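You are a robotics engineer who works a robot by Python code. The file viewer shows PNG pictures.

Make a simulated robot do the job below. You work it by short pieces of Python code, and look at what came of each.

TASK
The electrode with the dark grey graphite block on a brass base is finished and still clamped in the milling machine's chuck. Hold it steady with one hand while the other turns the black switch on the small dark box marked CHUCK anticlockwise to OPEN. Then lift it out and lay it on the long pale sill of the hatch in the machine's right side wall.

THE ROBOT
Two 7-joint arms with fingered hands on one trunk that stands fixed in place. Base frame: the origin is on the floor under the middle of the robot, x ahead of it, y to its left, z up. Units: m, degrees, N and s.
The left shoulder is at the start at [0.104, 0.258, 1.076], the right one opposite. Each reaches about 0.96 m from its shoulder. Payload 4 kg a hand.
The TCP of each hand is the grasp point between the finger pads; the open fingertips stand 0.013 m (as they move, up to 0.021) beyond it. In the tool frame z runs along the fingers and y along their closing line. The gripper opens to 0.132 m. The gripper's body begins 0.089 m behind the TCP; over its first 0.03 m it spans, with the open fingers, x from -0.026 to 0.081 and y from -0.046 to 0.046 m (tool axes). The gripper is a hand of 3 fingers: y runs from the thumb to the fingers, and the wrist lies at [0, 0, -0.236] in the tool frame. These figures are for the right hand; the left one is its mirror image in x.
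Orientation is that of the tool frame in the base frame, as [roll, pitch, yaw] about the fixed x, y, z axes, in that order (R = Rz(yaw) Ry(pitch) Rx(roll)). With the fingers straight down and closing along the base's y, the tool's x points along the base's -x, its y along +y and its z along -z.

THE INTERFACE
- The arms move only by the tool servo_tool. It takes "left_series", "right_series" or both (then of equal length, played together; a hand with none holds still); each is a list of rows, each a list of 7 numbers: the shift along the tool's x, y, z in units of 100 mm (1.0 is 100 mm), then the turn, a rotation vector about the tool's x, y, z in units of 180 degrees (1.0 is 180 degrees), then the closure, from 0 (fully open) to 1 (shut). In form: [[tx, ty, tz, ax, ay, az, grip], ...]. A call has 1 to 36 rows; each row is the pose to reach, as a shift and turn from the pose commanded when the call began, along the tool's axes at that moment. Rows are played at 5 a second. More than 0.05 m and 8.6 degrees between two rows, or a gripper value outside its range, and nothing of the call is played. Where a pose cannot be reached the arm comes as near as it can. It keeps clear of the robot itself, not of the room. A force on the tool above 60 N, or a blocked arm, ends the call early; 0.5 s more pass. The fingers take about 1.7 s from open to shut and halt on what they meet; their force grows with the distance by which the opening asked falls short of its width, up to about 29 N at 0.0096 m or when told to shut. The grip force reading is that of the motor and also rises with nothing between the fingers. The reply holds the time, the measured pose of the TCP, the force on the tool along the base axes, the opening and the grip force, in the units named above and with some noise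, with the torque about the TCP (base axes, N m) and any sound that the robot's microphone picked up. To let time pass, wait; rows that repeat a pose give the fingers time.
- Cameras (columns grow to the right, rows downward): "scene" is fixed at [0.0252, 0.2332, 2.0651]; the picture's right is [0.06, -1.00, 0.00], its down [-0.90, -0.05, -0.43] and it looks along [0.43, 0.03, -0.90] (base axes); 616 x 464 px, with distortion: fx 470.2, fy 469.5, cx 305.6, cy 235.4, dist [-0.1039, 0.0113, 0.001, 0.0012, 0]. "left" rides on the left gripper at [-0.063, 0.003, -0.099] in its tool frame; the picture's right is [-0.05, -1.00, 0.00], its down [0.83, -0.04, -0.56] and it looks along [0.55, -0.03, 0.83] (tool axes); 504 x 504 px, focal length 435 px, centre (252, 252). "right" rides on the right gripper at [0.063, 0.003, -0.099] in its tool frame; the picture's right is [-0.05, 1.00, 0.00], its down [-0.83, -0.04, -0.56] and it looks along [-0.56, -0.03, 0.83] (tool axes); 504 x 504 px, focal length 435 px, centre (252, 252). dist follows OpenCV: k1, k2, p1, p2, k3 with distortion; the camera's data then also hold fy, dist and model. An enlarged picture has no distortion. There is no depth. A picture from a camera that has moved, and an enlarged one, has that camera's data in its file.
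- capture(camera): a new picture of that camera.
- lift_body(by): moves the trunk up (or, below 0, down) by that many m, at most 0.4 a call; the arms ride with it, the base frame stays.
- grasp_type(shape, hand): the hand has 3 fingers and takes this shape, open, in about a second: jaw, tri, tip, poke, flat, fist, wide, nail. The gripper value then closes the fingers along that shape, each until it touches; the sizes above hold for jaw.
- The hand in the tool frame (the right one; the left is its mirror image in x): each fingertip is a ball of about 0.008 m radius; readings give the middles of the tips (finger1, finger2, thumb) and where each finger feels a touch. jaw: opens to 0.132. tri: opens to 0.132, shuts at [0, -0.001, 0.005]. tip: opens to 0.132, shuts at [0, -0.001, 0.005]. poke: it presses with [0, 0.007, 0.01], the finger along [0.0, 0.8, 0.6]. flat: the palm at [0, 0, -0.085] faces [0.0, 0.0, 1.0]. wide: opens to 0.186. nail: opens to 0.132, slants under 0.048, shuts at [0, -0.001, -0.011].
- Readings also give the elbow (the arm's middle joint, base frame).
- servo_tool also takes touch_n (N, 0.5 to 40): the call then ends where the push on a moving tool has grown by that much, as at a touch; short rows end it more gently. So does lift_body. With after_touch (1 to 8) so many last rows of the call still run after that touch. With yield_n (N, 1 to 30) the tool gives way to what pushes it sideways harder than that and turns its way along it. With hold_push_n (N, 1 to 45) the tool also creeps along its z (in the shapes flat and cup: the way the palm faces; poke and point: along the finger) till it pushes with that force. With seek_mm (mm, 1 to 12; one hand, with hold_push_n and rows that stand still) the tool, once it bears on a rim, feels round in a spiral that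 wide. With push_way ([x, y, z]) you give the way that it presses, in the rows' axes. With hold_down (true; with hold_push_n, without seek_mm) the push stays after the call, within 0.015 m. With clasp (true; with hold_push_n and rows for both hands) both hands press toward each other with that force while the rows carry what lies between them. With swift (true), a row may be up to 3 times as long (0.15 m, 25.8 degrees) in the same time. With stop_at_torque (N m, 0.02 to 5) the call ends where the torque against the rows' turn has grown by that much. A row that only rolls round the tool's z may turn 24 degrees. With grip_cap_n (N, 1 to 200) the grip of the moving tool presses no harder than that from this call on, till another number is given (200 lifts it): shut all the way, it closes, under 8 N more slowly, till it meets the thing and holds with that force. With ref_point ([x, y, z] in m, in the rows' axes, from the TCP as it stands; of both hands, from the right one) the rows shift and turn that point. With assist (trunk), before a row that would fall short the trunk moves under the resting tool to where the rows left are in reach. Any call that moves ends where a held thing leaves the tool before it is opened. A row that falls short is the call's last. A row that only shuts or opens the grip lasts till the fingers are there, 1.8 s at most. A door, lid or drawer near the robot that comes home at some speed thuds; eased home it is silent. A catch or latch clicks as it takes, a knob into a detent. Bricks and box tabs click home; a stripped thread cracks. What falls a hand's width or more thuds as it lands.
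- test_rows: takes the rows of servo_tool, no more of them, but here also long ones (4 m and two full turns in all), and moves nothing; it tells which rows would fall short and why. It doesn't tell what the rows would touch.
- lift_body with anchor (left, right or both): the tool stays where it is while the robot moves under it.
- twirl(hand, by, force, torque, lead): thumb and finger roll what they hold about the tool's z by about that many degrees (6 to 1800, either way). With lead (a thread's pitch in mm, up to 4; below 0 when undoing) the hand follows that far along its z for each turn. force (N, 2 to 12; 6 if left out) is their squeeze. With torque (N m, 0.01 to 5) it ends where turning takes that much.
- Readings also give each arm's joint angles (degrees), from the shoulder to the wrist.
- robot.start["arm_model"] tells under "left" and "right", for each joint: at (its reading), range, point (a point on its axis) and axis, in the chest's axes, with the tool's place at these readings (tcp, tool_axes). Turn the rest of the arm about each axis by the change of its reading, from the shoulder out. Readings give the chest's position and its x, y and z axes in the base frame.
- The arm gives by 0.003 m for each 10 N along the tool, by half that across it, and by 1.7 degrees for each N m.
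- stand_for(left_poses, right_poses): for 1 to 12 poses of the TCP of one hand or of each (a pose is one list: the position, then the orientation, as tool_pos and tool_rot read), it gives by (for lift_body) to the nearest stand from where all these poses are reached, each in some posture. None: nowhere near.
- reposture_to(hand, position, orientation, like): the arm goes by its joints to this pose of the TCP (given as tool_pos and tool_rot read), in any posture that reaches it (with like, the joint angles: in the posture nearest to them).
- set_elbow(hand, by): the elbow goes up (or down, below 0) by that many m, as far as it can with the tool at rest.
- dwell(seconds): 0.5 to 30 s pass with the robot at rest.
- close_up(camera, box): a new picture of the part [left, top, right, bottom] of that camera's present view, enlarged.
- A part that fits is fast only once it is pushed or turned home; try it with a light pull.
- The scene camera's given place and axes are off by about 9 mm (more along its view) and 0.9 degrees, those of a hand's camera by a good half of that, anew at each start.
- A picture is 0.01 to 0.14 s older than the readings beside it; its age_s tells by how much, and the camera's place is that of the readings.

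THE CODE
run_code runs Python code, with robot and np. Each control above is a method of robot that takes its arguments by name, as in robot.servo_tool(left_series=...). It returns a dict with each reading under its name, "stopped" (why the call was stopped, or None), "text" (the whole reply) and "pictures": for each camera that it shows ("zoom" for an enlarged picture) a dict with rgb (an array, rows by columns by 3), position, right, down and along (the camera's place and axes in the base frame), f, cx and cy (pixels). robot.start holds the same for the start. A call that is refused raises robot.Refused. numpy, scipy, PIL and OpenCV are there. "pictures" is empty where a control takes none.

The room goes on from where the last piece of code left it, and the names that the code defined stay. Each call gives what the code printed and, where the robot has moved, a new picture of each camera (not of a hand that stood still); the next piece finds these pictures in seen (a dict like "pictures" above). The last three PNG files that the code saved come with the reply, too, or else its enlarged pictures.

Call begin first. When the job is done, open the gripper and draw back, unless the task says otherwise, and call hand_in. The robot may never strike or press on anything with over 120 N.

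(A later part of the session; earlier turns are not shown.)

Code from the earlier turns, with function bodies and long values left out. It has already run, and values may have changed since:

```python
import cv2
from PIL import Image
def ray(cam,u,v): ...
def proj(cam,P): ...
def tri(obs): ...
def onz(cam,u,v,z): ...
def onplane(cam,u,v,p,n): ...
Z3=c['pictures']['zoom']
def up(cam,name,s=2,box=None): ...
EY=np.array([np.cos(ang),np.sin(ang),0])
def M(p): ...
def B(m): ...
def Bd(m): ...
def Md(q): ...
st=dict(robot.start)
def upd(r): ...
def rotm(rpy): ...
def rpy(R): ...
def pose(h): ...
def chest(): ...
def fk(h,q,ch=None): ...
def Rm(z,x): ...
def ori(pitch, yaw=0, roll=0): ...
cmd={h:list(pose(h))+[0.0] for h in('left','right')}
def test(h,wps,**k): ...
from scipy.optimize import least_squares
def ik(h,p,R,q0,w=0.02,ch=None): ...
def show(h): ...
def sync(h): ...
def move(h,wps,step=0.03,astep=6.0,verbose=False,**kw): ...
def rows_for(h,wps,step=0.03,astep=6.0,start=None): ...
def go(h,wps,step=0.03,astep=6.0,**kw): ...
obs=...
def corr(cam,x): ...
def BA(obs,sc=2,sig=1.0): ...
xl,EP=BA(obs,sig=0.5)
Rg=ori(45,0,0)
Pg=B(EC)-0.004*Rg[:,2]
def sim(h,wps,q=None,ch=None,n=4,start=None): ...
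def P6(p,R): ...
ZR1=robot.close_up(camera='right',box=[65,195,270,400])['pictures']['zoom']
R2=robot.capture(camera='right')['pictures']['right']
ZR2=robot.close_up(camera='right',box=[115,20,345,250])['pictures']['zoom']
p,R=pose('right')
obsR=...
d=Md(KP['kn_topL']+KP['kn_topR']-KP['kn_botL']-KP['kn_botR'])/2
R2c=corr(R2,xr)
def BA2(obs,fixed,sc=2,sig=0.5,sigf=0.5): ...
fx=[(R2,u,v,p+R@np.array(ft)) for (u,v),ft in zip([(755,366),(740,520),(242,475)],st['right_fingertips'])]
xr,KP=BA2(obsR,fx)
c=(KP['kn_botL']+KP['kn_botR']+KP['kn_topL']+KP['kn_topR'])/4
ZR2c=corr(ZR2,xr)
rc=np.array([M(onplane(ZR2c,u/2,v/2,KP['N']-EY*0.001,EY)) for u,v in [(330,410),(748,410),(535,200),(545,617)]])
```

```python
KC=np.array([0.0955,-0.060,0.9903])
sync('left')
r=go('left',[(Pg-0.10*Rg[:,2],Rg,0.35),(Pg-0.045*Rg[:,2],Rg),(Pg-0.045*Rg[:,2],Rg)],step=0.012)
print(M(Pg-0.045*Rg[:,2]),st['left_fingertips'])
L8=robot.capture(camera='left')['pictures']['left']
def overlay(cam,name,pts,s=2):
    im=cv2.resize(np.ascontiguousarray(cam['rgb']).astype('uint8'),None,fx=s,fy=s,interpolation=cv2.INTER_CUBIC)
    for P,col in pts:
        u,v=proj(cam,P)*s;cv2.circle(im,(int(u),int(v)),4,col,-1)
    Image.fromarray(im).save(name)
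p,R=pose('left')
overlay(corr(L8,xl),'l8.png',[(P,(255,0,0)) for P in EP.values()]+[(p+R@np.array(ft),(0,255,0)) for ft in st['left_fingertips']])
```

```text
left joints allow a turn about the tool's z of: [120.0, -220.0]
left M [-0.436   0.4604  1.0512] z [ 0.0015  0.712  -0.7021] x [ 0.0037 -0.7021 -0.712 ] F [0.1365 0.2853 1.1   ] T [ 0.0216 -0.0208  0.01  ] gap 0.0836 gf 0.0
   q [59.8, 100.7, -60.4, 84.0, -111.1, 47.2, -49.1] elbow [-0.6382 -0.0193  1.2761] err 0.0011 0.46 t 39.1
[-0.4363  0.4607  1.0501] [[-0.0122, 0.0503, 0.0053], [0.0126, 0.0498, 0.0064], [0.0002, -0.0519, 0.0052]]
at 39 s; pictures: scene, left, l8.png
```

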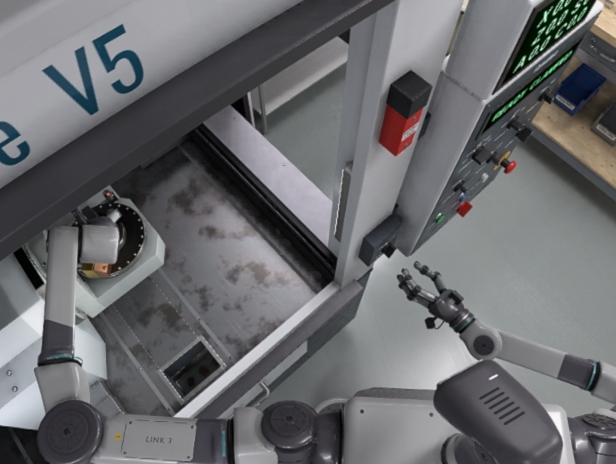

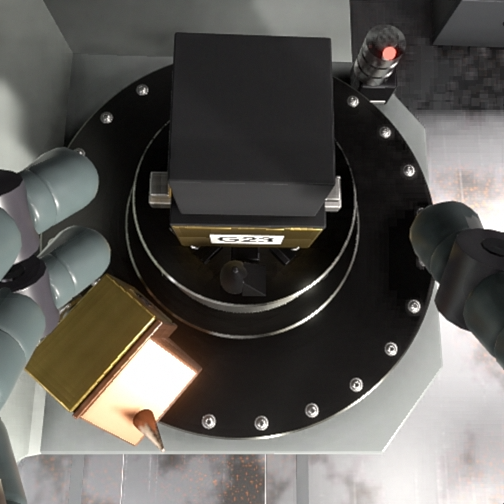

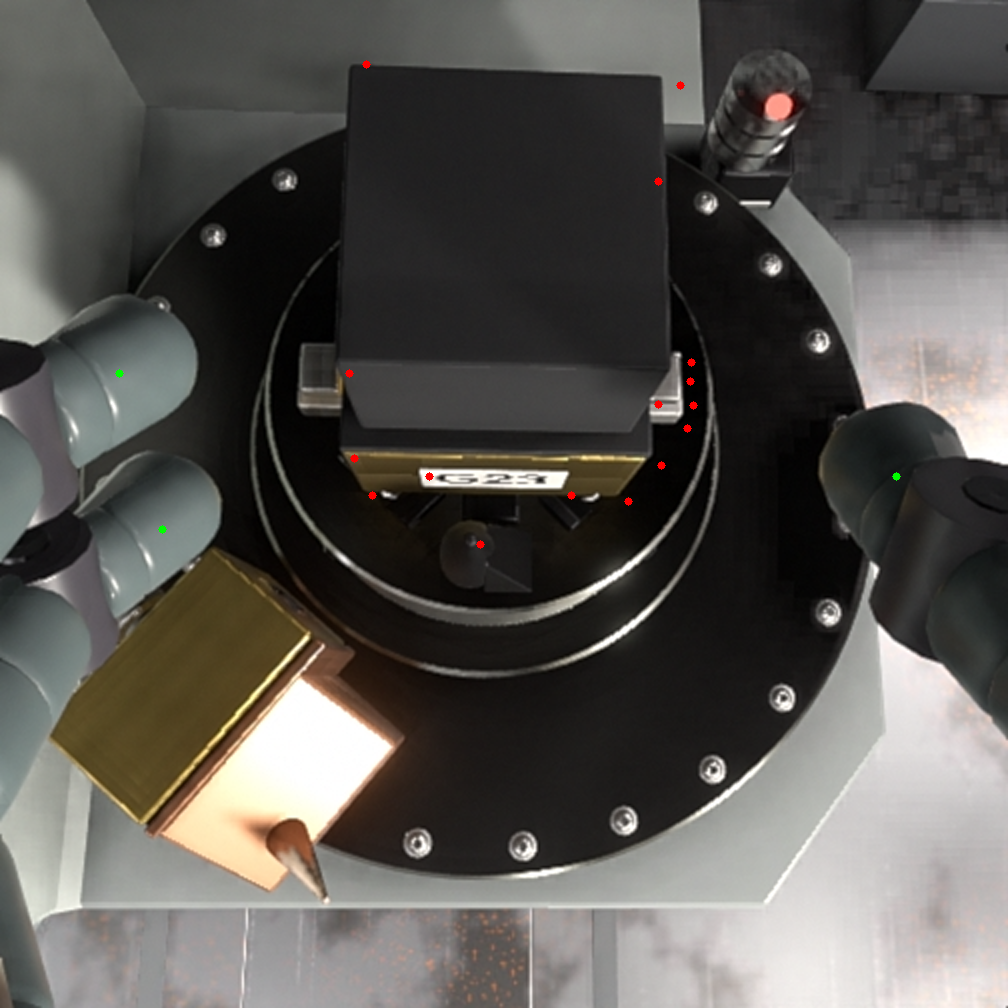

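```python
add={'tbl':(350,66),'tbr':(661,77),'tfr':(669,368),'tfl':(337,359),'btfl':(342,452),'btfr':(650,459),'bbfl':(362,490),'bbfr':(616,496),'cone':(472,541),'lab_tl':(419,468),'lab_br':(566,489)}
obs2={k:list(v)+([(L8,*add[k])] if k in add else []) for k,v in obs.items()}
fx=[(L8,u,v,p+R@np.array(ft)) for (u,v),ft in zip([(133,360),(163,510),(880,465)],st['left_fingertips'])]
xl,EP=BA2(obs2,fx,sigf=0.8)
c=np.mean([M(EP[k]) for k in('tbl','tbr','tfr','tfl')],0);print(c)
overlay(corr(L8,xl),'l8.png',[(P,(255,0,0)) for P in EP.values()]+[(p+R@np.array(ft),(0,255,0)) for ft in st['left_fingertips']])
```

```text
cam [-0.0012  0.      0.0011] [-0.2502  0.0932  0.9106] rms 0.4525084181210907
tbl [-0.4586  0.5189  1.0549]
tbr [-0.4155  0.5177  1.056 ]
tfr [-0.4152  0.4747  1.056 ]
tfl [-0.4584  0.4744  1.0558]
btfl [-0.462   0.4714  1.0221]
btfr [-0.4113  0.4716  1.0228]
bbfl [-0.4623  0.4713  0.9925]
bbfr [-0.4116  0.4716  0.9932]
ptbr [-0.4115  0.5209  1.0262]
cone [-0.4406  0.4593  1.0091]
lugtfr [-0.3978  0.491   0.9943]
lugtbr [-0.3978  0.5005  0.9935]
lugtfl [-0.405   0.4911  0.9942]
lugbfr [-0.3966  0.4894  0.9839]
lab_tl [-0.45    0.4708  1.0141]
lab_br [-0.4236  0.4706  1.0012]
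[-0.4369  0.4964  1.0557]
at 39 s; pictures: l8.png
```

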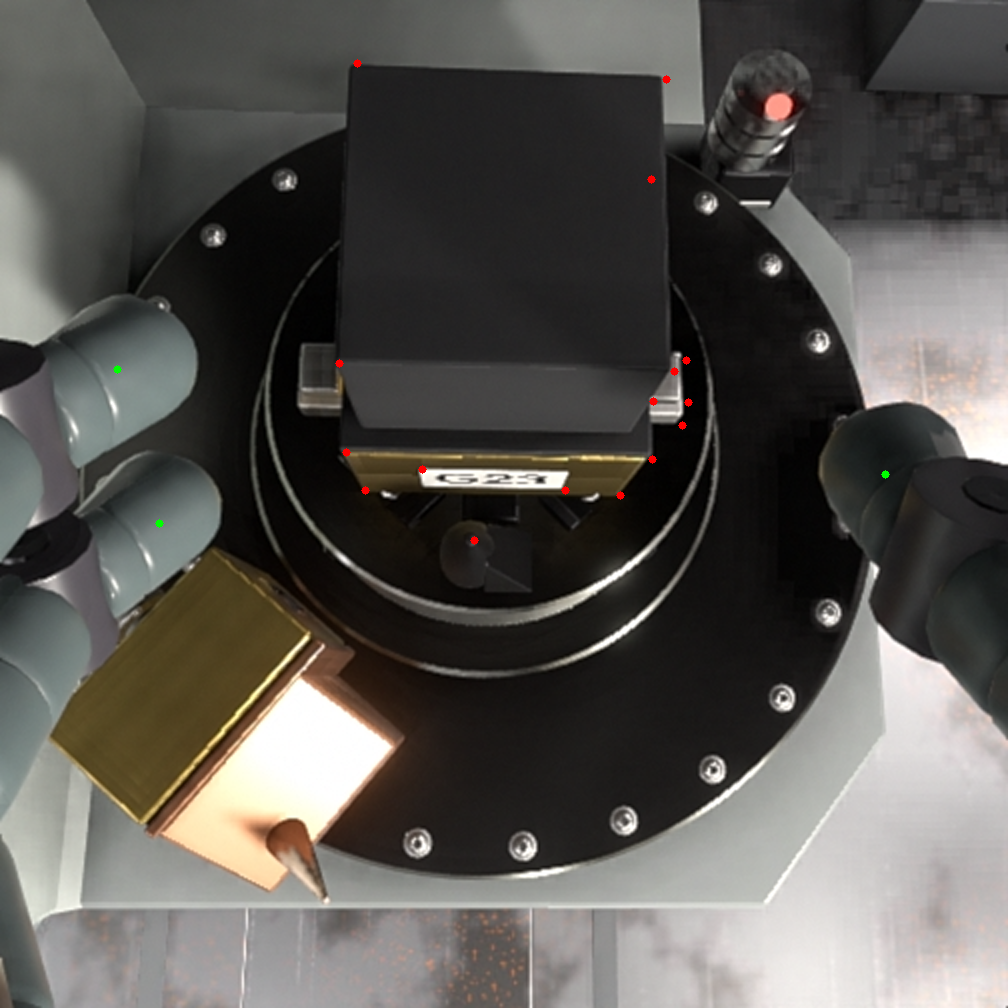

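```python
EC=np.array([-0.4372,0.4962,1.0132])
Pg=B(EC)-0.005*Rg[:,2]
r=go('left',[(Pg-0.02*Rg[:,2],Rg,0.42),(Pg,Rg),(Pg,Rg)],step=0.006,touch_n=4)
p,R=pose('left');print([M(p+R@np.array(ft)) for ft in st['left_fingertips']])
```

```text
left joints allow a turn about the tool's z of: [120.0, -220.0]
left M [-0.4381  0.4931  1.0189] z [ 0.0003  0.712  -0.7021] x [ 0.0049 -0.7021 -0.712 ] F [0.4217 0.1488 0.    ] T [-0.0206 -0.0357  0.02  ] gap 0.0768 gf 0.0
   q [58.3, 94.6, -60.9, 75.2, -111.1, 43.6, -52.4] elbow [-0.6161  0.0011  1.2571] err 0.0024 0.49 t 41.8
[array([-0.4841,  0.5055,  1.0236]), array([-0.4844,  0.4881,  1.0065]), array([-0.3911,  0.4967,  1.0163])]
at 42 s; pictures: scene, left
```

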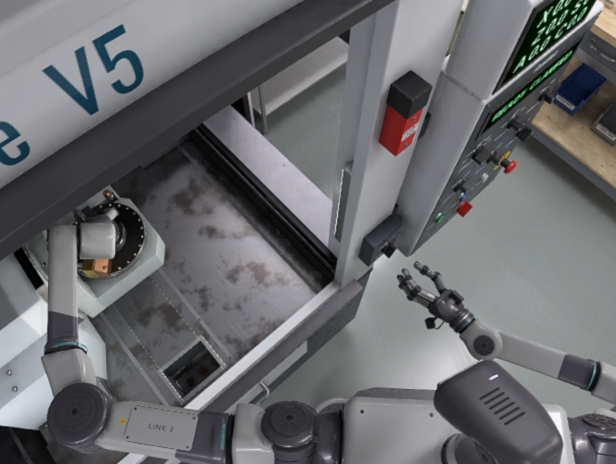

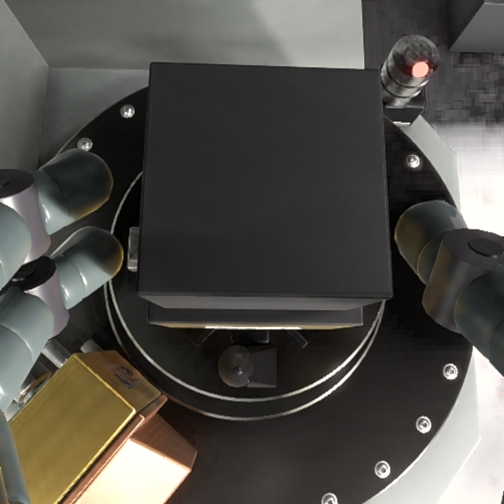

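```python
def touches(r,h): print([l for l in r['text'].split('\n') if 'touch' in l or 'feel' in l])
p0,R0c,g=cmd['left']
p1=p0+Bd([0.0005,0,-0.002])
r=move('left',[(p1,R0c,0.42),(p1,R0c,0.52),(p1,R0c,0.58),(p1,R0c,0.62),(p1,R0c,0.66),(p1,R0c,0.66),(p1,R0c,0.66)],verbose=True)
p,R=pose('left');print([M(p+R@np.array(ft)) for ft in st['left_fingertips']])
```

```text
time: 44.7
left_tool_pos: [0.5288, 0.8109, 1.0163]
left_tool_rot: [-180.0, 45.3, -135.9]
left_wrist_force: [-1.3, 2.3, 1.0]
left_mean force: [-0.9, 1.98, 0.49]
left_torque: [0.09, 0.05, 0.04]
left_finger_gap: 0.0497
left_gripper_force: 15.0
left_shape: jaw
left_fingertips: [[-0.0113, 0.0333, 0.005], [0.0124, 0.0404, 0.0051], [-0.0003, -0.0297, 0.0041]]
left_touch: [[-0.0124, 0.0274, 0.0042], [0.0157, 0.0409, 0.0144], [-0.0004, -0.0237, 0.0038]]
left_joint angles: [58.2, 94.4, -60.9, 75.2, -111.9, 43.8, -51.8]
left_elbow: [0.0516, 0.5993, 1.2552]
right_tool_pos: [0.4537, -0.0024, 0.9963]
right_tool_rot: [89.9, 59.8, 133.9]
right_wrist_force: [-0.4, -0.7, -0.7]
right_mean force: [-0.01, -0.08, 0.13]
right_torque: [0.0, 0.01, 0.0]
right_finger_gap: 0.0517
right_gripper_force: 0.1
right_shape: jaw
right_fingertips: [[0.012, 0.0339, 0.0056], [-0.0117, 0.0343, 0.0053], [0.0003, -0.035, 0.0041]]
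right_joint angles: [32.9, 54.2, -75.1, 120.8, -77.6, -27.0, 61.1]
right_elbow: [0.149, -0.5147, 1.0507]
left joints allow a turn about the tool's z of: [120.0, -220.0]
trunk travel left (down, up): [-0.275, 0.187]
chest position: [0.0024, 0.0031, 1.2467]
chest axes: [[0.9956, -0.0001, -0.0933], [-0.0001, 1.0, -0.0019], [0.0933, 0.0019, 0.9956]]
left M [-0.4377  0.4929  1.0163] z [-0.0012  0.7108 -0.7034] x [ 0.0012 -0.7034 -0.7108] F [-2.5575  0.6626  1.    ] T [0.0266 0.0995 0.04  ] gap 0.0497 gf 15.0
   q [58.2, 94.4, -60.9, 75.2, -111.9, 43.8, -51.8] elbow [-0.6169  0.0026  1.2552] err 0.0019 0.32 t 44.7
[array([-0.471 ,  0.5043,  1.0208]), array([-0.4781,  0.4877,  1.0039]), array([-0.408 ,  0.496 ,  1.0136])]
at 45 s; pictures: scene, left
```

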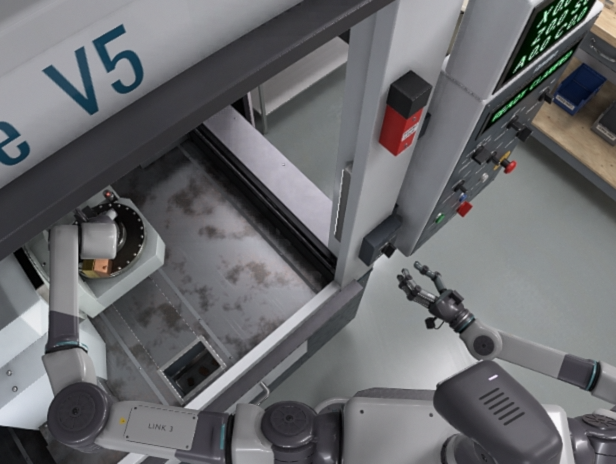

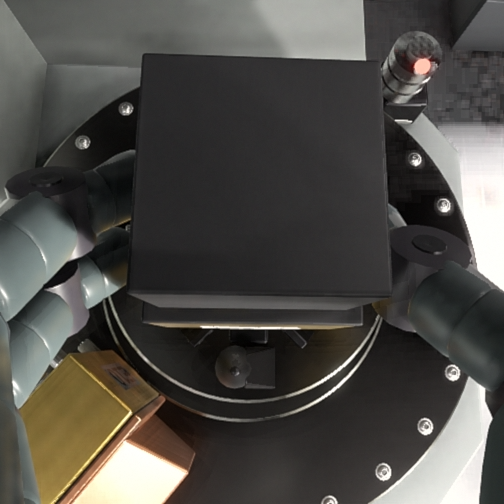

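```python
p2=p1+Bd([-0.0015,-0.003,0.0015])
r=move('left',[(p1,R0c,0.5),(p1,R0c,0.45),(p2,R0c,0.45),(p2,R0c,0.45),(p2,R0c,0.52),(p2,R0c,0.58),(p2,R0c,0.62),(p2,R0c,0.66),(p2,R0c,0.66),(p2,R0c,0.66)])
print(r['left_fingertips'],r.get('left_touch'),r.get('left_mean force'))
p,R=pose('left');print([M(p+R@np.array(ft)) for ft in st['left_fingertips']])
```

```text
left joints allow a turn about the tool's z of: [120.0, -220.0]
left M [-0.4374  0.4894  1.018 ] z [-0.0002  0.7108 -0.7034] x [ 0.0037 -0.7034 -0.7108] F [-1.3918 -1.2973  0.2   ] T [-0.0206 -0.0357 -0.02  ] gap 0.0467 gf 5.2
   q [58.1, 95.1, -61.0, 75.9, -111.2, 43.6, -51.8] elbow [-0.623  -0.0021  1.2565] err 0.002 0.37 t 49.9
[[-0.0117, 0.0319, 0.005], [0.012, 0.0322, 0.0049], [0.0, -0.032, 0.004]] [[-0.0123, 0.0269, 0.0054], [0.0111, 0.0259, 0.0048], [-0.0001, -0.025, 0.0036]] [-0.3, 0.24, 0.05]
[array([-0.4693,  0.5011,  1.0227]), array([-0.4696,  0.4843,  1.0059]), array([-0.4054,  0.4923,  1.0153])]
at 50 s; pictures: scene, left
```

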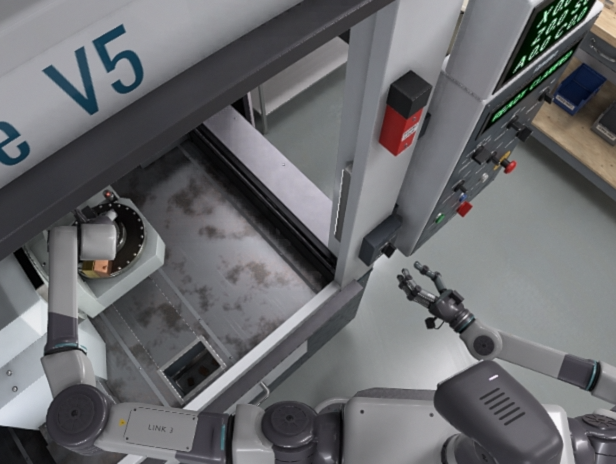

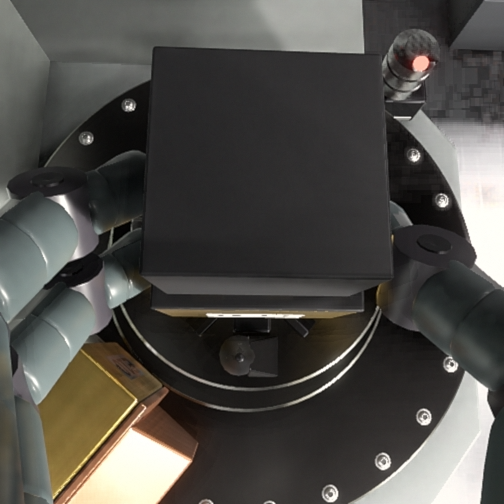

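```python
r=move('left',[(p2,R0c,0.72),(p2,R0c,0.8),(p2,R0c,0.8),(p2,R0c,0.8),(p2,R0c,0.8)])
print(r['left_fingertips'],r.get('left_touch'),r.get('left_mean force'))
sync('right')
Rk=ori(0,0,29.5)
r=go('right',[(B(KC+[0,-0.035,0]),Rk,0.75),(B(KC+[0,-0.02,0]),Rk),(B(KC+[0,-0.02,0]),Rk),(B(KC+[0,-0.02,0]),Rk)],step=0.01)
R3=robot.capture(camera='right')['pictures']['right']
p,R=pose('right')
overlay(corr(R3,xr),'r3.png',[(P,(255,0,0)) for P in KP.values()]+[(p+R@np.array(ft),(0,255,0)) for ft in st['right_fingertips']])
```

```text
left joints allow a turn about the tool's z of: [120.0, -220.0]
left M [-0.4376  0.4899  1.018 ] z [-0.002   0.7108 -0.7034] x [ 0.0037 -0.7034 -0.7108] F [-1.0892 -2.4235 -0.3   ] T [0.0067 0.0213 0.05  ] gap 0.046 gf 28.9
   q [58.2, 95.0, -60.9, 75.9, -111.5, 43.8, -51.6] elbow [-0.6201 -0.0019  1.2561] err 0.0019 0.38 t 51.3
[[-0.0117, 0.0319, 0.005], [0.012, 0.0322, 0.0049], [-0.0007, -0.0301, 0.0039]] [[-0.0124, 0.0263, 0.0046], [0.011, 0.0268, 0.0049], [0.0001, -0.0237, 0.003]] [-1.65, -0.27, 0.27]
right joints allow a turn about the tool's z of: [280.0, -250.0]
right M [ 0.0963 -0.0789  0.9916] z [-0.0002  1.     -0.0009] x [-0.4924 -0.0009 -0.8704] F [ 0.7095 -0.1291 -0.8   ] T [ 0.0002 -0.0141 -0.01  ] gap 0.0325 gf 0.0
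   q [36.3, 46.5, -75.9, 114.0, -73.1, -25.8, 56.6] elbow [ 0.2479 -0.659   1.0285] err 0.0019 0.05 t 53.1
at 53 s; pictures: scene, right, r3.png
```

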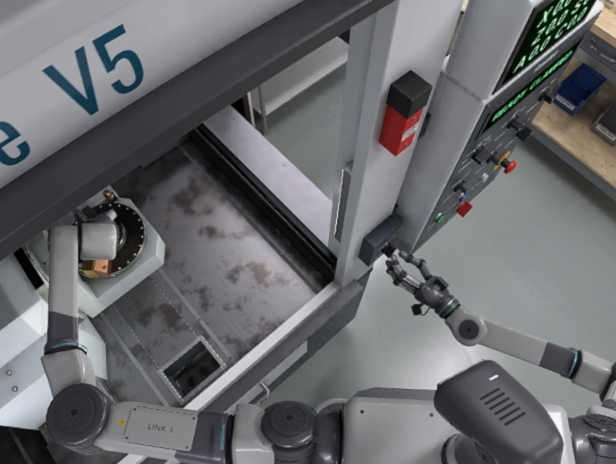

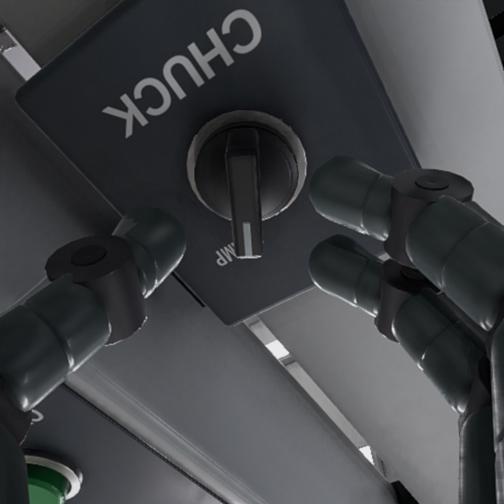

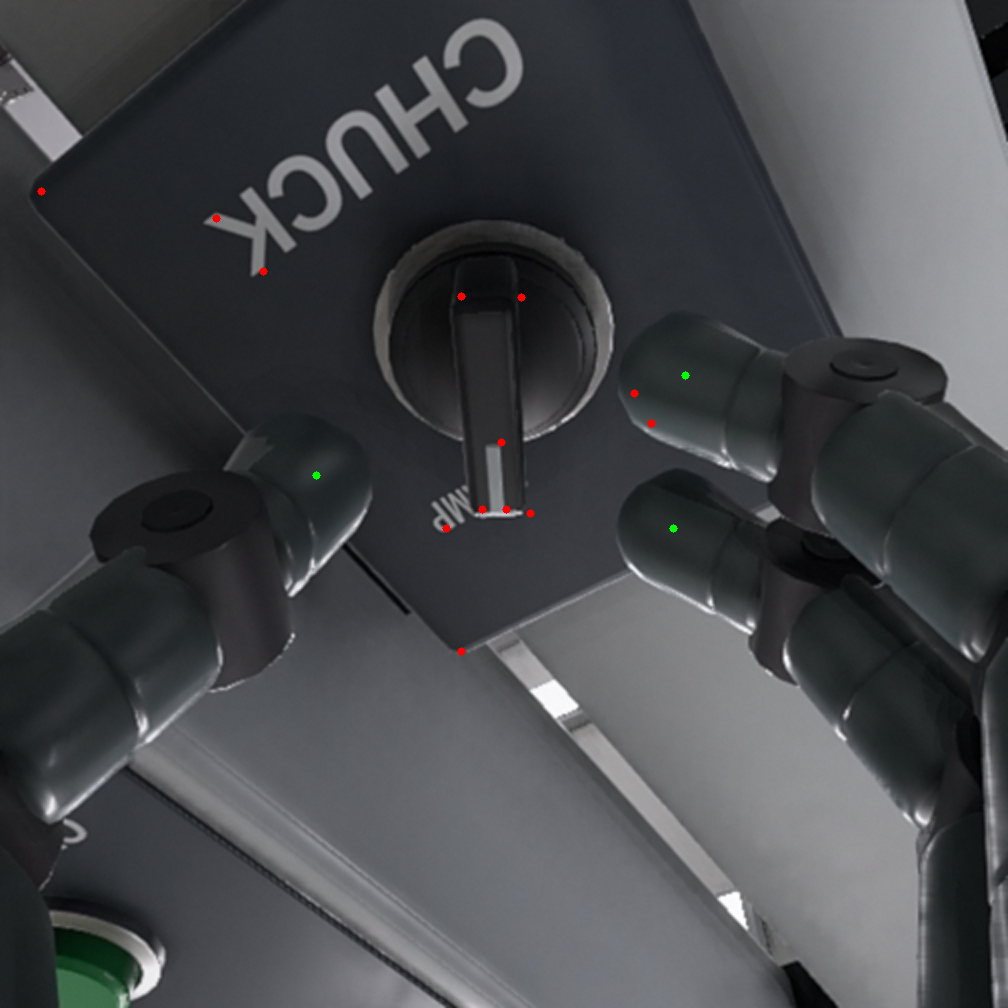

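```python
pk=cmd['right'][0]+Bd([0,0.0185,-0.001])
r=go('right',[(pk,Rk,0.75),(pk,Rk)],step=0.005,touch_n=3)
if not r['stopped']:
    r=move('right',[(pk,Rk,0.85),(pk,Rk,0.92),(pk,Rk,1.0),(pk,Rk,1.0),(pk,Rk,1.0),(pk,Rk,1.0)],grip_cap_n=20)
    print(r['right_fingertips'],r.get('right_touch'),r.get('right_mean force'))
show('left')
```

```text
right joints allow a turn about the tool's z of: [270.0, -260.0]
right M [ 0.0947 -0.0606  0.9897] z [-0.0002  1.     -0.0009] x [-0.4924 -0.0009 -0.8704] F [-0.5631 -0.1513  0.    ] T [-0.0352 -0.0077 -0.01  ] gap 0.0325 gf 0.0
   q [37.2, 43.5, -75.9, 111.4, -71.6, -25.2, 55.2] elbow [ 0.2486 -0.6411  1.0215] err 0.0013 0.05 t 54.6
right joints allow a turn about the tool's z of: [270.0, -260.0]
right M [ 0.0948 -0.0601  0.9896] z [-0.0017  1.      0.    ] x [-0.4924 -0.0009 -0.8704] F [ 0.4119  0.7144 -0.8   ] T [ 0.0208  0.0216 -0.01  ] gap 0.0066 gf 19.9
   q [37.3, 43.5, -75.8, 111.3, -71.7, -25.2, 55.3] elbow [ 0.2486 -0.6411  1.0215] err 0.0016 0.1 t 57.4
[[0.0116, 0.0092, 0.0045], [-0.0124, 0.0093, 0.0051], [0.0001, -0.0104, 0.0029]] [[0.0123, 0.0053, 0.0048], [-0.0114, 0.0037, 0.0053], [0.0001, -0.0042, 0.0035]] [0.39, 0.08, 0.07]
left M [-0.4377  0.49    1.018 ] z [-0.002   0.7108 -0.7034] x [ 0.0037 -0.7034 -0.7108] F [-0.9552 -1.9969 -0.6   ] T [-0.0074  0.0211  0.06  ] gap 0.046 gf 28.6
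   q [58.1, 95.0, -61.0, 76.0, -111.5, 43.6, -51.5] elbow [-0.6181  0.001   1.2578] err 0.0019 0.38 t 57.4
at 57 s; pictures: scene, right
```

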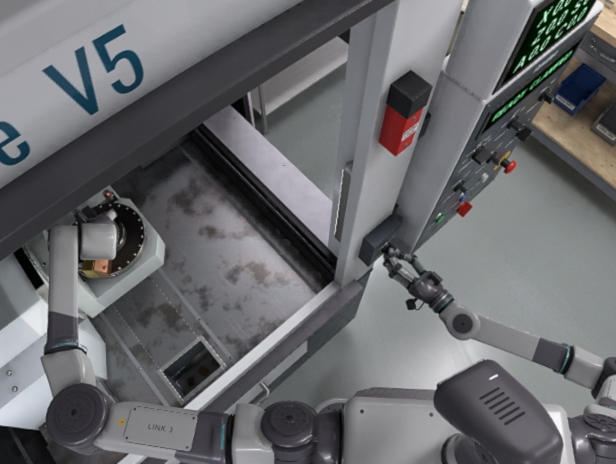

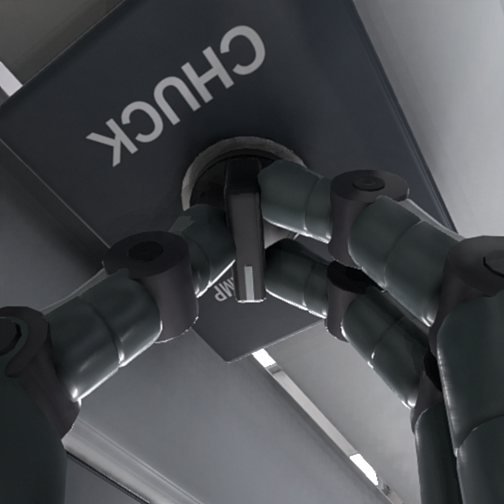

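```python
r=go('right',[(pk,ori(0,0,0)),(pk,ori(0,0,-30.5)),(pk,ori(0,0,-30.5)),(pk,ori(0,0,-30.5))],astep=3,stop_at_torque=0.5,verbose=True)
show('left')
ZS=robot.close_up(camera='scene',box=[470,0,610,140])['pictures']['zoom']
```

```text
time: 62.1
left_tool_pos: [0.5269, 0.8092, 1.0181]
left_tool_rot: [-179.9, 45.3, -135.8]
left_wrist_force: [-1.0, -0.9, 1.1]
left_mean force: [-1.4, -0.63, 0.45]
left_torque: [0.02, 0.03, 0.02]
left_finger_gap: 0.046
left_gripper_force: 29.0
left_shape: jaw
left_fingertips: [[-0.0117, 0.0319, 0.005], [0.0121, 0.031, 0.0047], [-0.0007, -0.0301, 0.0039]]
left_touch: [[-0.0121, 0.0268, 0.0043], [0.0113, 0.0269, 0.0049], [0.0005, -0.0245, 0.0036]]
left_joint angles: [58.0, 95.0, -61.0, 75.9, -111.5, 43.5, -51.6]
left_elbow: [0.0497, 0.599, 1.2578]
right_tool_pos: [0.501, 0.0436, 0.9895]
right_tool_rot: [-89.6, 59.2, -45.6]
right_wrist_force: [3.1, 0.4, 1.0]
right_mean force: [2.87, -0.18, 0.92]
right_torque: [0.02, 0.03, 0.01]
right_finger_gap: 0.0066
right_gripper_force: 20.3
right_shape: jaw
right_fingertips: [[0.0116, 0.0092, 0.0045], [-0.0124, 0.0093, 0.0051], [-0.0001, -0.0109, 0.0029]]
right_touch: [[0.0118, 0.0044, 0.0046], [-0.0111, 0.0036, 0.0048], [-0.0001, -0.0051, 0.0026]]
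right_joint angles: [48.0, 45.0, -87.4, 111.3, -70.8, -31.4, 0.5]
right_elbow: [0.2204, -0.4765, 1.0579]
right joints allow a turn about the tool's z of: [330.0, -200.0]
trunk travel left (down, up): [-0.275, 0.187]
chest position: [0.0039, 0.0021, 1.2487]
chest axes: [[0.9957, -0.0002, -0.0927], [0.0, 1.0, -0.0017], [0.0927, 0.0017, 0.9957]]
heard: click
right M [ 0.095  -0.0602  0.9895] z [-0.001   1.      0.0036] x [ 0.512   0.0036 -0.859 ] F [1.8657 2.5078 1.    ] T [-0.0077  0.0352  0.01  ] gap 0.0066 gf 20.3
   q [48.0, 45.0, -87.4, 111.3, -70.8, -31.4, 0.5] elbow [ 0.2742 -0.6233  1.0579] err 0.0015 0.37 t 62.1
left M [-0.4378  0.4903  1.0181] z [-0.0007  0.7108 -0.7034] x [ 0.0025 -0.7034 -0.7108] F [-0.0473 -1.3445  1.1   ] T [-0.0077  0.0352  0.02  ] gap 0.046 gf 29.0
   q [58.0, 95.0, -61.0, 75.9, -111.5, 43.5, -51.6] elbow [-0.6181  0.001   1.2578] err 0.002 0.33 t 62.1
at 62 s; pictures: scene, right, 091_zoom.png
```

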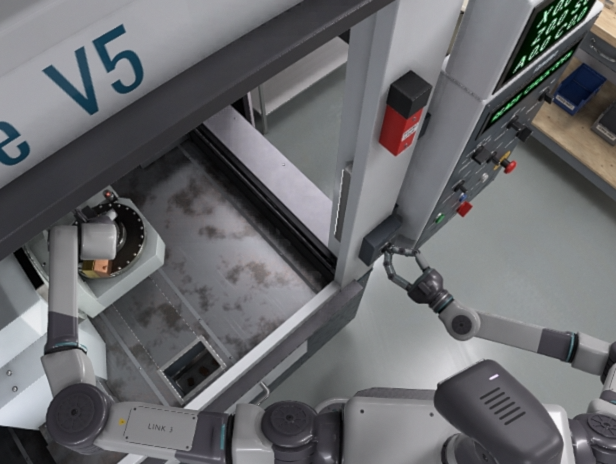

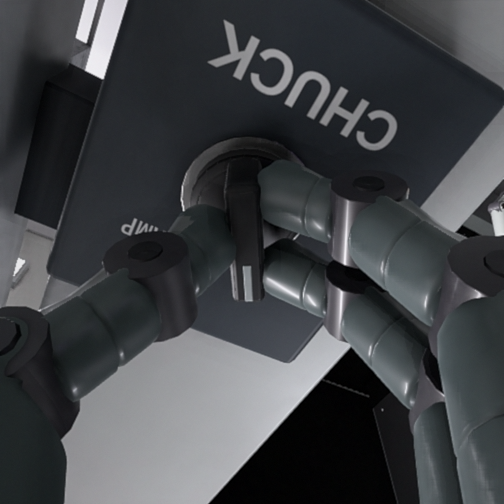

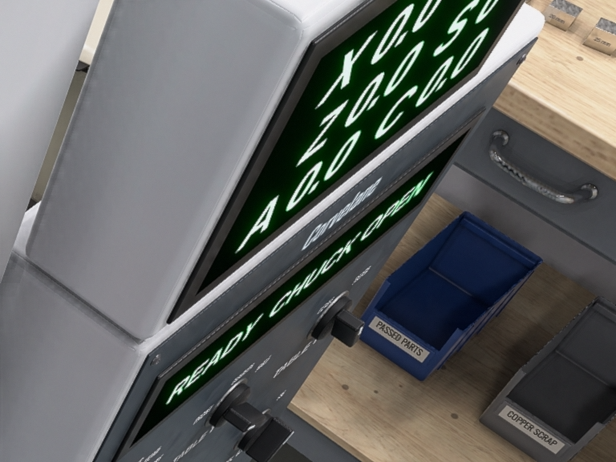

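```python
Ro=cmd['right'][1]
r=move('right',[(pk,Ro,0.9),(pk,Ro,0.75),(pk,Ro,0.75)])
r=go('right',[(pk+Bd([0,-0.03,0]),Ro),(pk+Bd([0,-0.08,0]),Ro)],step=0.015)
ZS=robot.close_up(camera='scene',box=[470,0,610,140])['pictures']['zoom']
show('left')
```

```text
right joints allow a turn about the tool's z of: [330.0, -200.0]
right M [ 0.095  -0.0623  0.9894] z [-0.0025  1.      0.0027] x [ 0.5105  0.0036 -0.8599] F [ 0.7888 -0.6227 -0.2   ] T [-0.0429  0.0275  0.01  ] gap 0.0332 gf 0.1
   q [47.9, 45.1, -87.4, 111.4, -70.7, -31.4, 0.4] elbow [ 0.2726 -0.625   1.056 ] err 0.0009 0.29 t 63.9
right joints allow a turn about the tool's z of: [170.0, -180.0]
right M [ 0.0969 -0.1417  0.9893] z [-0.0037  1.      0.0009] x [ 0.5105  0.0027 -0.8599] F [-0.0074  0.4242 -0.5   ] T [-0.0069 -0.0072 -0.02  ] gap 0.0332 gf 0.0
   q [44.2, 57.6, -88.8, 121.1, -79.6, -33.6, 6.8] elbow [ 0.2777 -0.6932  1.0853] err 0.0014 0.3 t 65.6
left M [-0.4378  0.4903  1.0181] z [-0.0007  0.7108 -0.7034] x [ 0.0025 -0.7034 -0.7108] F [-0.4665 -1.6347  0.6   ] T [-0.0007  0.0424  0.02  ] gap 0.046 gf 28.7
   q [58.0, 94.8, -61.0, 75.6, -111.4, 43.5, -51.8] elbow [-0.6173  0.0025  1.2576] err 0.002 0.33 t 65.6
at 66 s; pictures: scene, right, 096_zoom.png
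```

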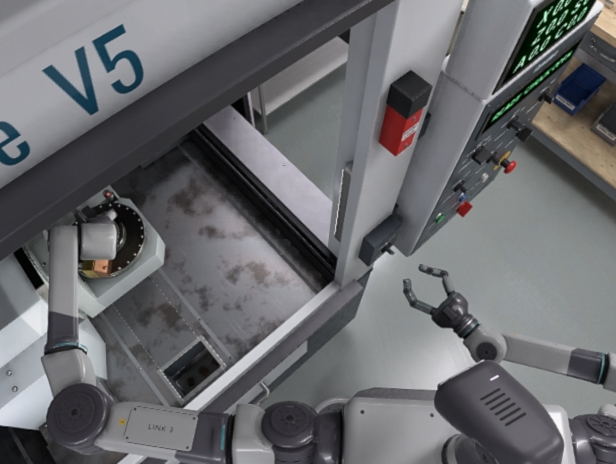

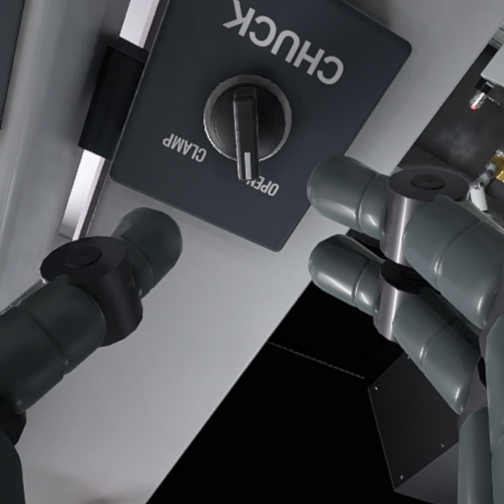

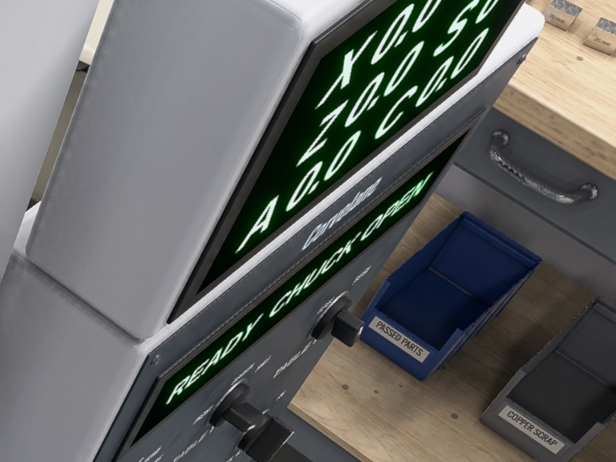

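```python
pl,Rl,gl=cmd['left']
pu=pl+[0,0,0.012]
r=go('left',[(pu,Rl),(pu,Rl),(pu,Rl),(pu,Rl)],step=0.002,touch_n=18)
print(r['left_fingertips'],r.get('left_touch'),r.get('left_mean force'))
```

```text
left joints allow a turn about the tool's z of: [120.0, -220.0]
left M [-0.4376  0.491   1.0351] z [ 0.0032  0.7158 -0.6983] x [ 0.0122 -0.6983 -0.7157] F [-1.0568 -0.2306  3.8   ] T [ 0.0104 -0.1908  0.05  ] gap 0.0423 gf 29.1
   q [58.6, 95.5, -59.9, 76.0, -110.5, 44.6, -52.7] elbow [-0.6208 -0.0021  1.2605] err 0.007 1.01 t 67.5
[[-0.0119, 0.0271, 0.0037], [0.0117, 0.0305, 0.0048], [0.0006, -0.0268, 0.0037]] [[-0.0105, 0.0217, 0.0048], [0.0115, 0.0273, 0.0053], [0.0009, -0.0231, 0.0046]] [-0.15, 0.91, 1.94]
at 68 s; pictures: scene, left
```

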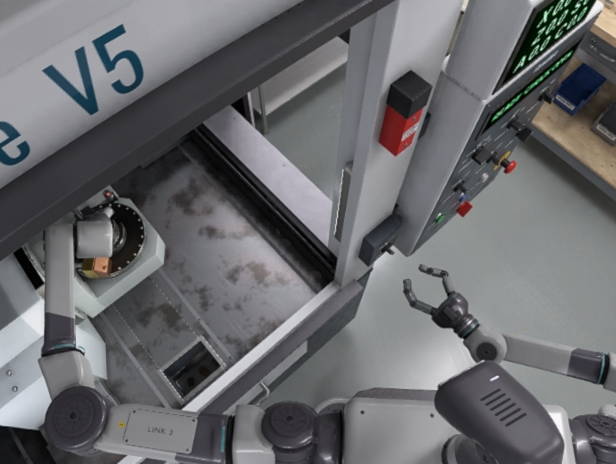

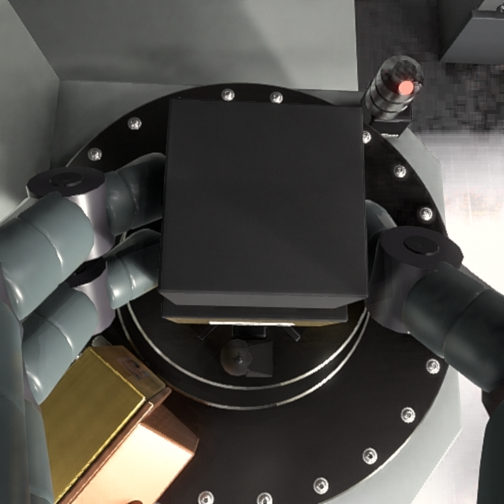

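```python
print(r['text'])
L9=robot.capture(camera='left')['pictures']['left']
p,R=pose('left')
overlay(corr(L9,xl),'l9.png',[(P,(255,0,0)) for P in EP.values()]+[(p+R@np.array(ft),(0,255,0)) for ft in st['left_fingertips']])
r=upd(robot.dwell(seconds=1));show('left');print(r.get('left_mean force'),r['left_fingertips'],r.get('left_touch'))
p,R=pose('left');print([M(p+R@np.array(ft)) for ft in st['left_touch']])
Z8=robot.close_up(camera='scene',box=[60,185,160,285])['pictures']['zoom'];up(Z8,'z8.png',1.5)
```

```text
time: 67.5
left_tool_pos: [0.5275, 0.8096, 1.0351]
left_tool_rot: [-179.1, 45.7, -135.0]
left_wrist_force: [-0.9, 0.6, 3.8]
left_mean force: [-0.15, 0.91, 1.94]
left_torque: [-0.13, -0.14, 0.05]
left_finger_gap: 0.0423
left_gripper_force: 29.1
left_shape: jaw
left_fingertips: [[-0.0119, 0.0271, 0.0037], [0.0117, 0.0305, 0.0048], [0.0006, -0.0268, 0.0037]]
left_touch: [[-0.0105, 0.0217, 0.0048], [0.0115, 0.0273, 0.0053], [0.0009, -0.0231, 0.0046]]
left_joint angles: [58.6, 95.5, -59.9, 76.0, -110.5, 44.6, -52.7]
left_elbow: [0.0455, 0.5988, 1.2605]
right_tool_pos: [0.4433, -0.0146, 0.9897]
right_tool_rot: [-89.8, 59.4, -45.7]
right_wrist_force: [-1.0, -0.5, -0.3]
right_mean force: [0.23, -0.14, -0.01]
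right_torque: [0.0, -0.01, 0.01]
right_finger_gap: 0.0332
right_gripper_force: 0.0
right_shape: jaw
right_fingertips: [[0.0123, 0.0236, 0.0056], [-0.0119, 0.0247, 0.0056], [-0.0001, -0.026, 0.0036]]
right_joint angles: [44.2, 57.6, -88.8, 121.2, -79.8, -33.6, 6.9]
right_elbow: [0.1726, -0.5276, 1.0853]
left joints allow a turn about the tool's z of: [120.0, -220.0]
trunk travel left (down, up): [-0.275, 0.187]
chest position: [0.002, 0.0019, 1.2486]
chest axes: [[0.9958, 0.0, -0.0918], [-0.0001, 1.0, -0.0012], [0.0918, 0.0012, 0.9958]]
left M [-0.4376  0.4911  1.0351] z [ 0.005   0.7158 -0.6983] x [ 0.0122 -0.6983 -0.7157] F [-1.4189  0.2581  4.6   ] T [ 0.0317 -0.1975  0.07  ] gap 0.0422 gf 28.4
   q [58.6, 95.5, -59.9, 76.0, -110.4, 44.5, -52.7] elbow [-0.6208 -0.0021  1.2605] err 0.007 1.03 t 68.5
[-0.81, 0.73, 3.77] [[-0.0119, 0.0271, 0.0037], [0.0117, 0.0305, 0.0048], [0.0006, -0.0268, 0.0037]] [[-0.0115, 0.0222, 0.0037], [0.0119, 0.0258, 0.0056], [0.0008, -0.0219, 0.0039]]
[array([-0.4599,  0.5017,  1.0405]), array([-0.4632,  0.4867,  1.0224]), array([-0.4156,  0.4934,  1.0321])]
at 69 s; pictures: scene, l9.png, z8.png
```

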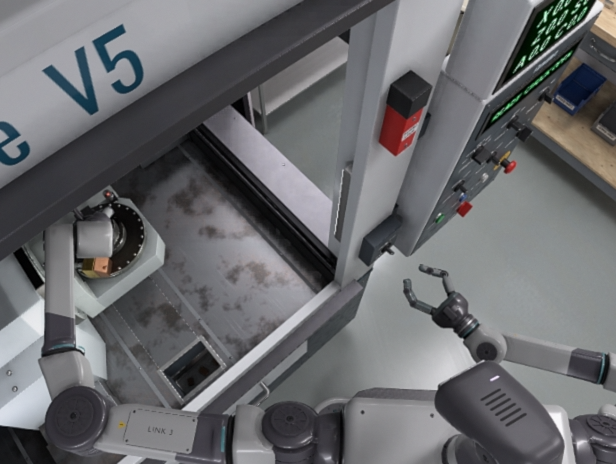

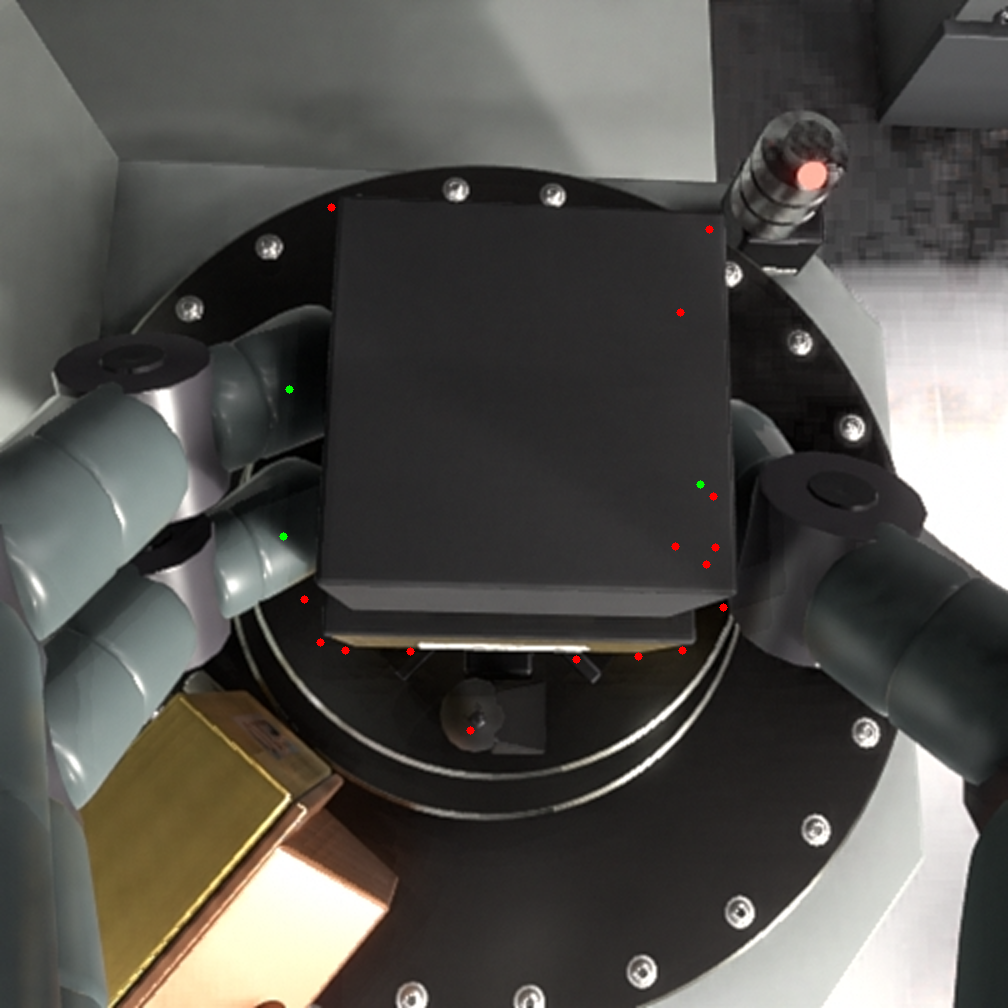

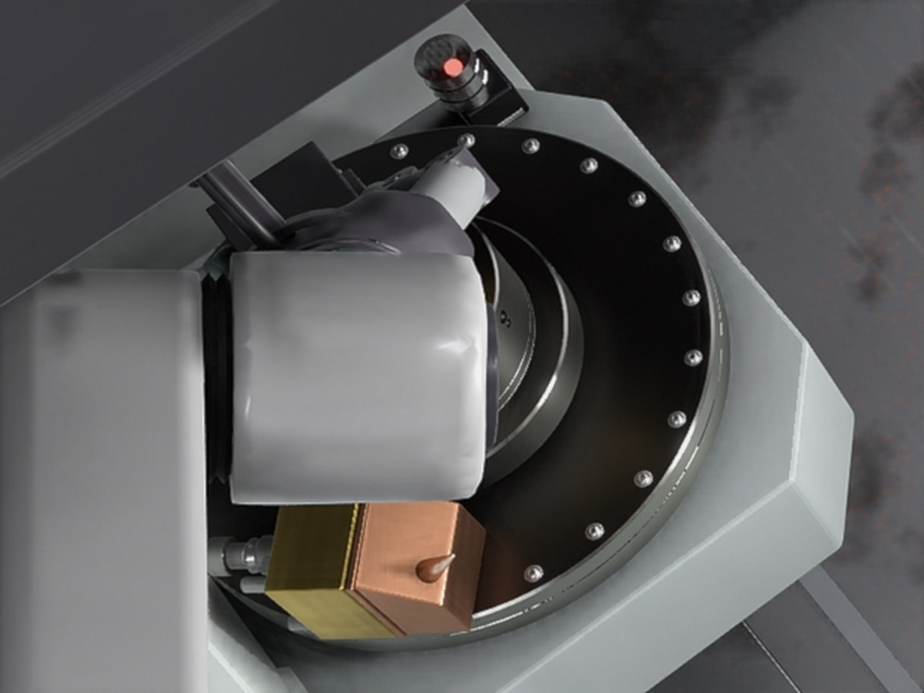

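```python
def tips(h,key='fingertips'):
    p,R=pose(h);return np.array([M(p+R@np.array(ft)) if ft is not None else [np.nan]*3 for ft in st[h+'_'+key]])
r=move('left',[(pu,Rl,0.65),(pu,Rl,0.5),(pu,Rl,0.45),(pu,Rl,0.45),(pu,Rl,0.45)])
print(M(pu),tips('left'))
ZS=robot.close_up(camera='scene',box=[470,0,610,140])['pictures']['zoom']
```

```text
left joints allow a turn about the tool's z of: [120.0, -220.0]
left M [-0.4382  0.4911  1.0357] z [ 0.005   0.7133 -0.7008] x [ 0.0122 -0.7008 -0.7133] F [ 0.4168  0.4316 -0.6   ] T [-0.0144  0.0139  0.01  ] gap 0.0714 gf 0.1
   q [58.6, 95.7, -59.8, 76.2, -110.3, 44.7, -52.8] elbow [-0.62   -0.004   1.2631] err 0.0076 0.91 t 72.0
[-0.4382  0.4897  1.0282] [[-0.4829  0.5034  1.0404]
 [-0.4822  0.4869  1.0234]
 [-0.3928  0.4942  1.0329]]
at 72 s; pictures: scene, left, 106_zoom.png
```

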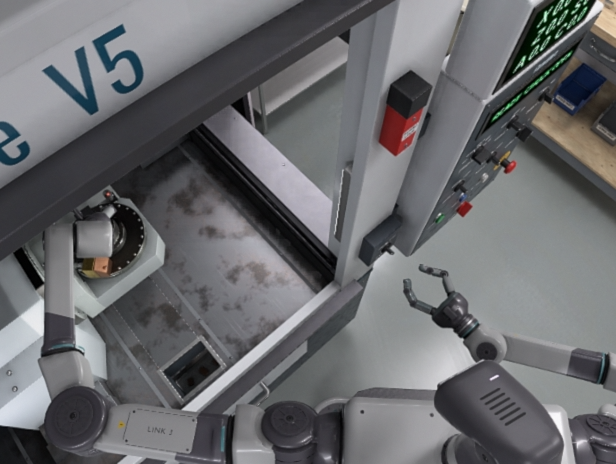

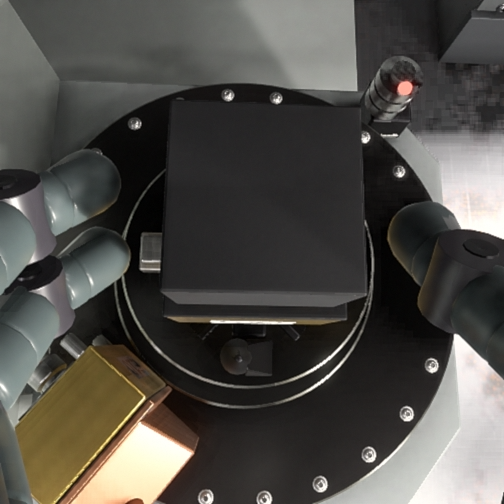

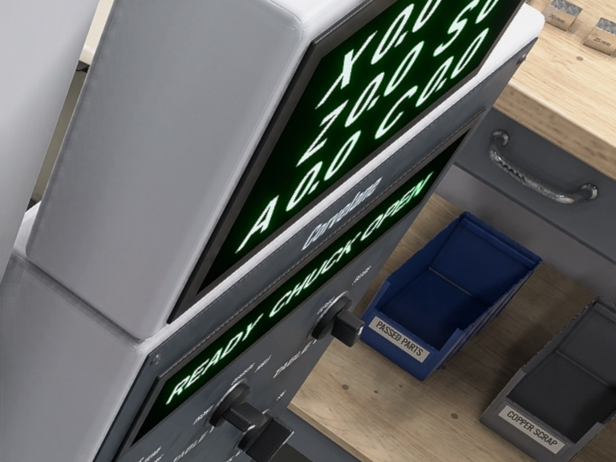

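```python
sync('left')
tgt=B((-0.4374,0.4885,1.0165))
r=go('left',[(tgt+[0,0,0.009],Rg,0.45),(tgt+[0,0,0.009],Rg),(tgt+[0,0,0.009],Rg)],step=0.004,touch_n=3)
print(M(tgt),tips('left'))
```

```text
left joints allow a turn about the tool's z of: [120.0, -220.0]
left M [-0.4377  0.4883  1.0184] z [-0.0049  0.7022 -0.712 ] x [-0.0075 -0.712  -0.7022] F [ 0.4316 -0.4168 -0.5   ] T [-0.0208 -0.0216  0.    ] gap 0.0714 gf 0.0
   q [57.6, 94.9, -60.4, 75.9, -111.3, 44.4, -52.3] elbow [-0.6207  0.0002  1.2583] err 0.0071 0.65 t 73.2
[-0.4374  0.4885  1.0165] [[-0.4822  0.5009  1.0239]
 [-0.482   0.4842  1.0071]
 [-0.3923  0.491   1.0146]]
at 73 s; pictures: scene, left
```

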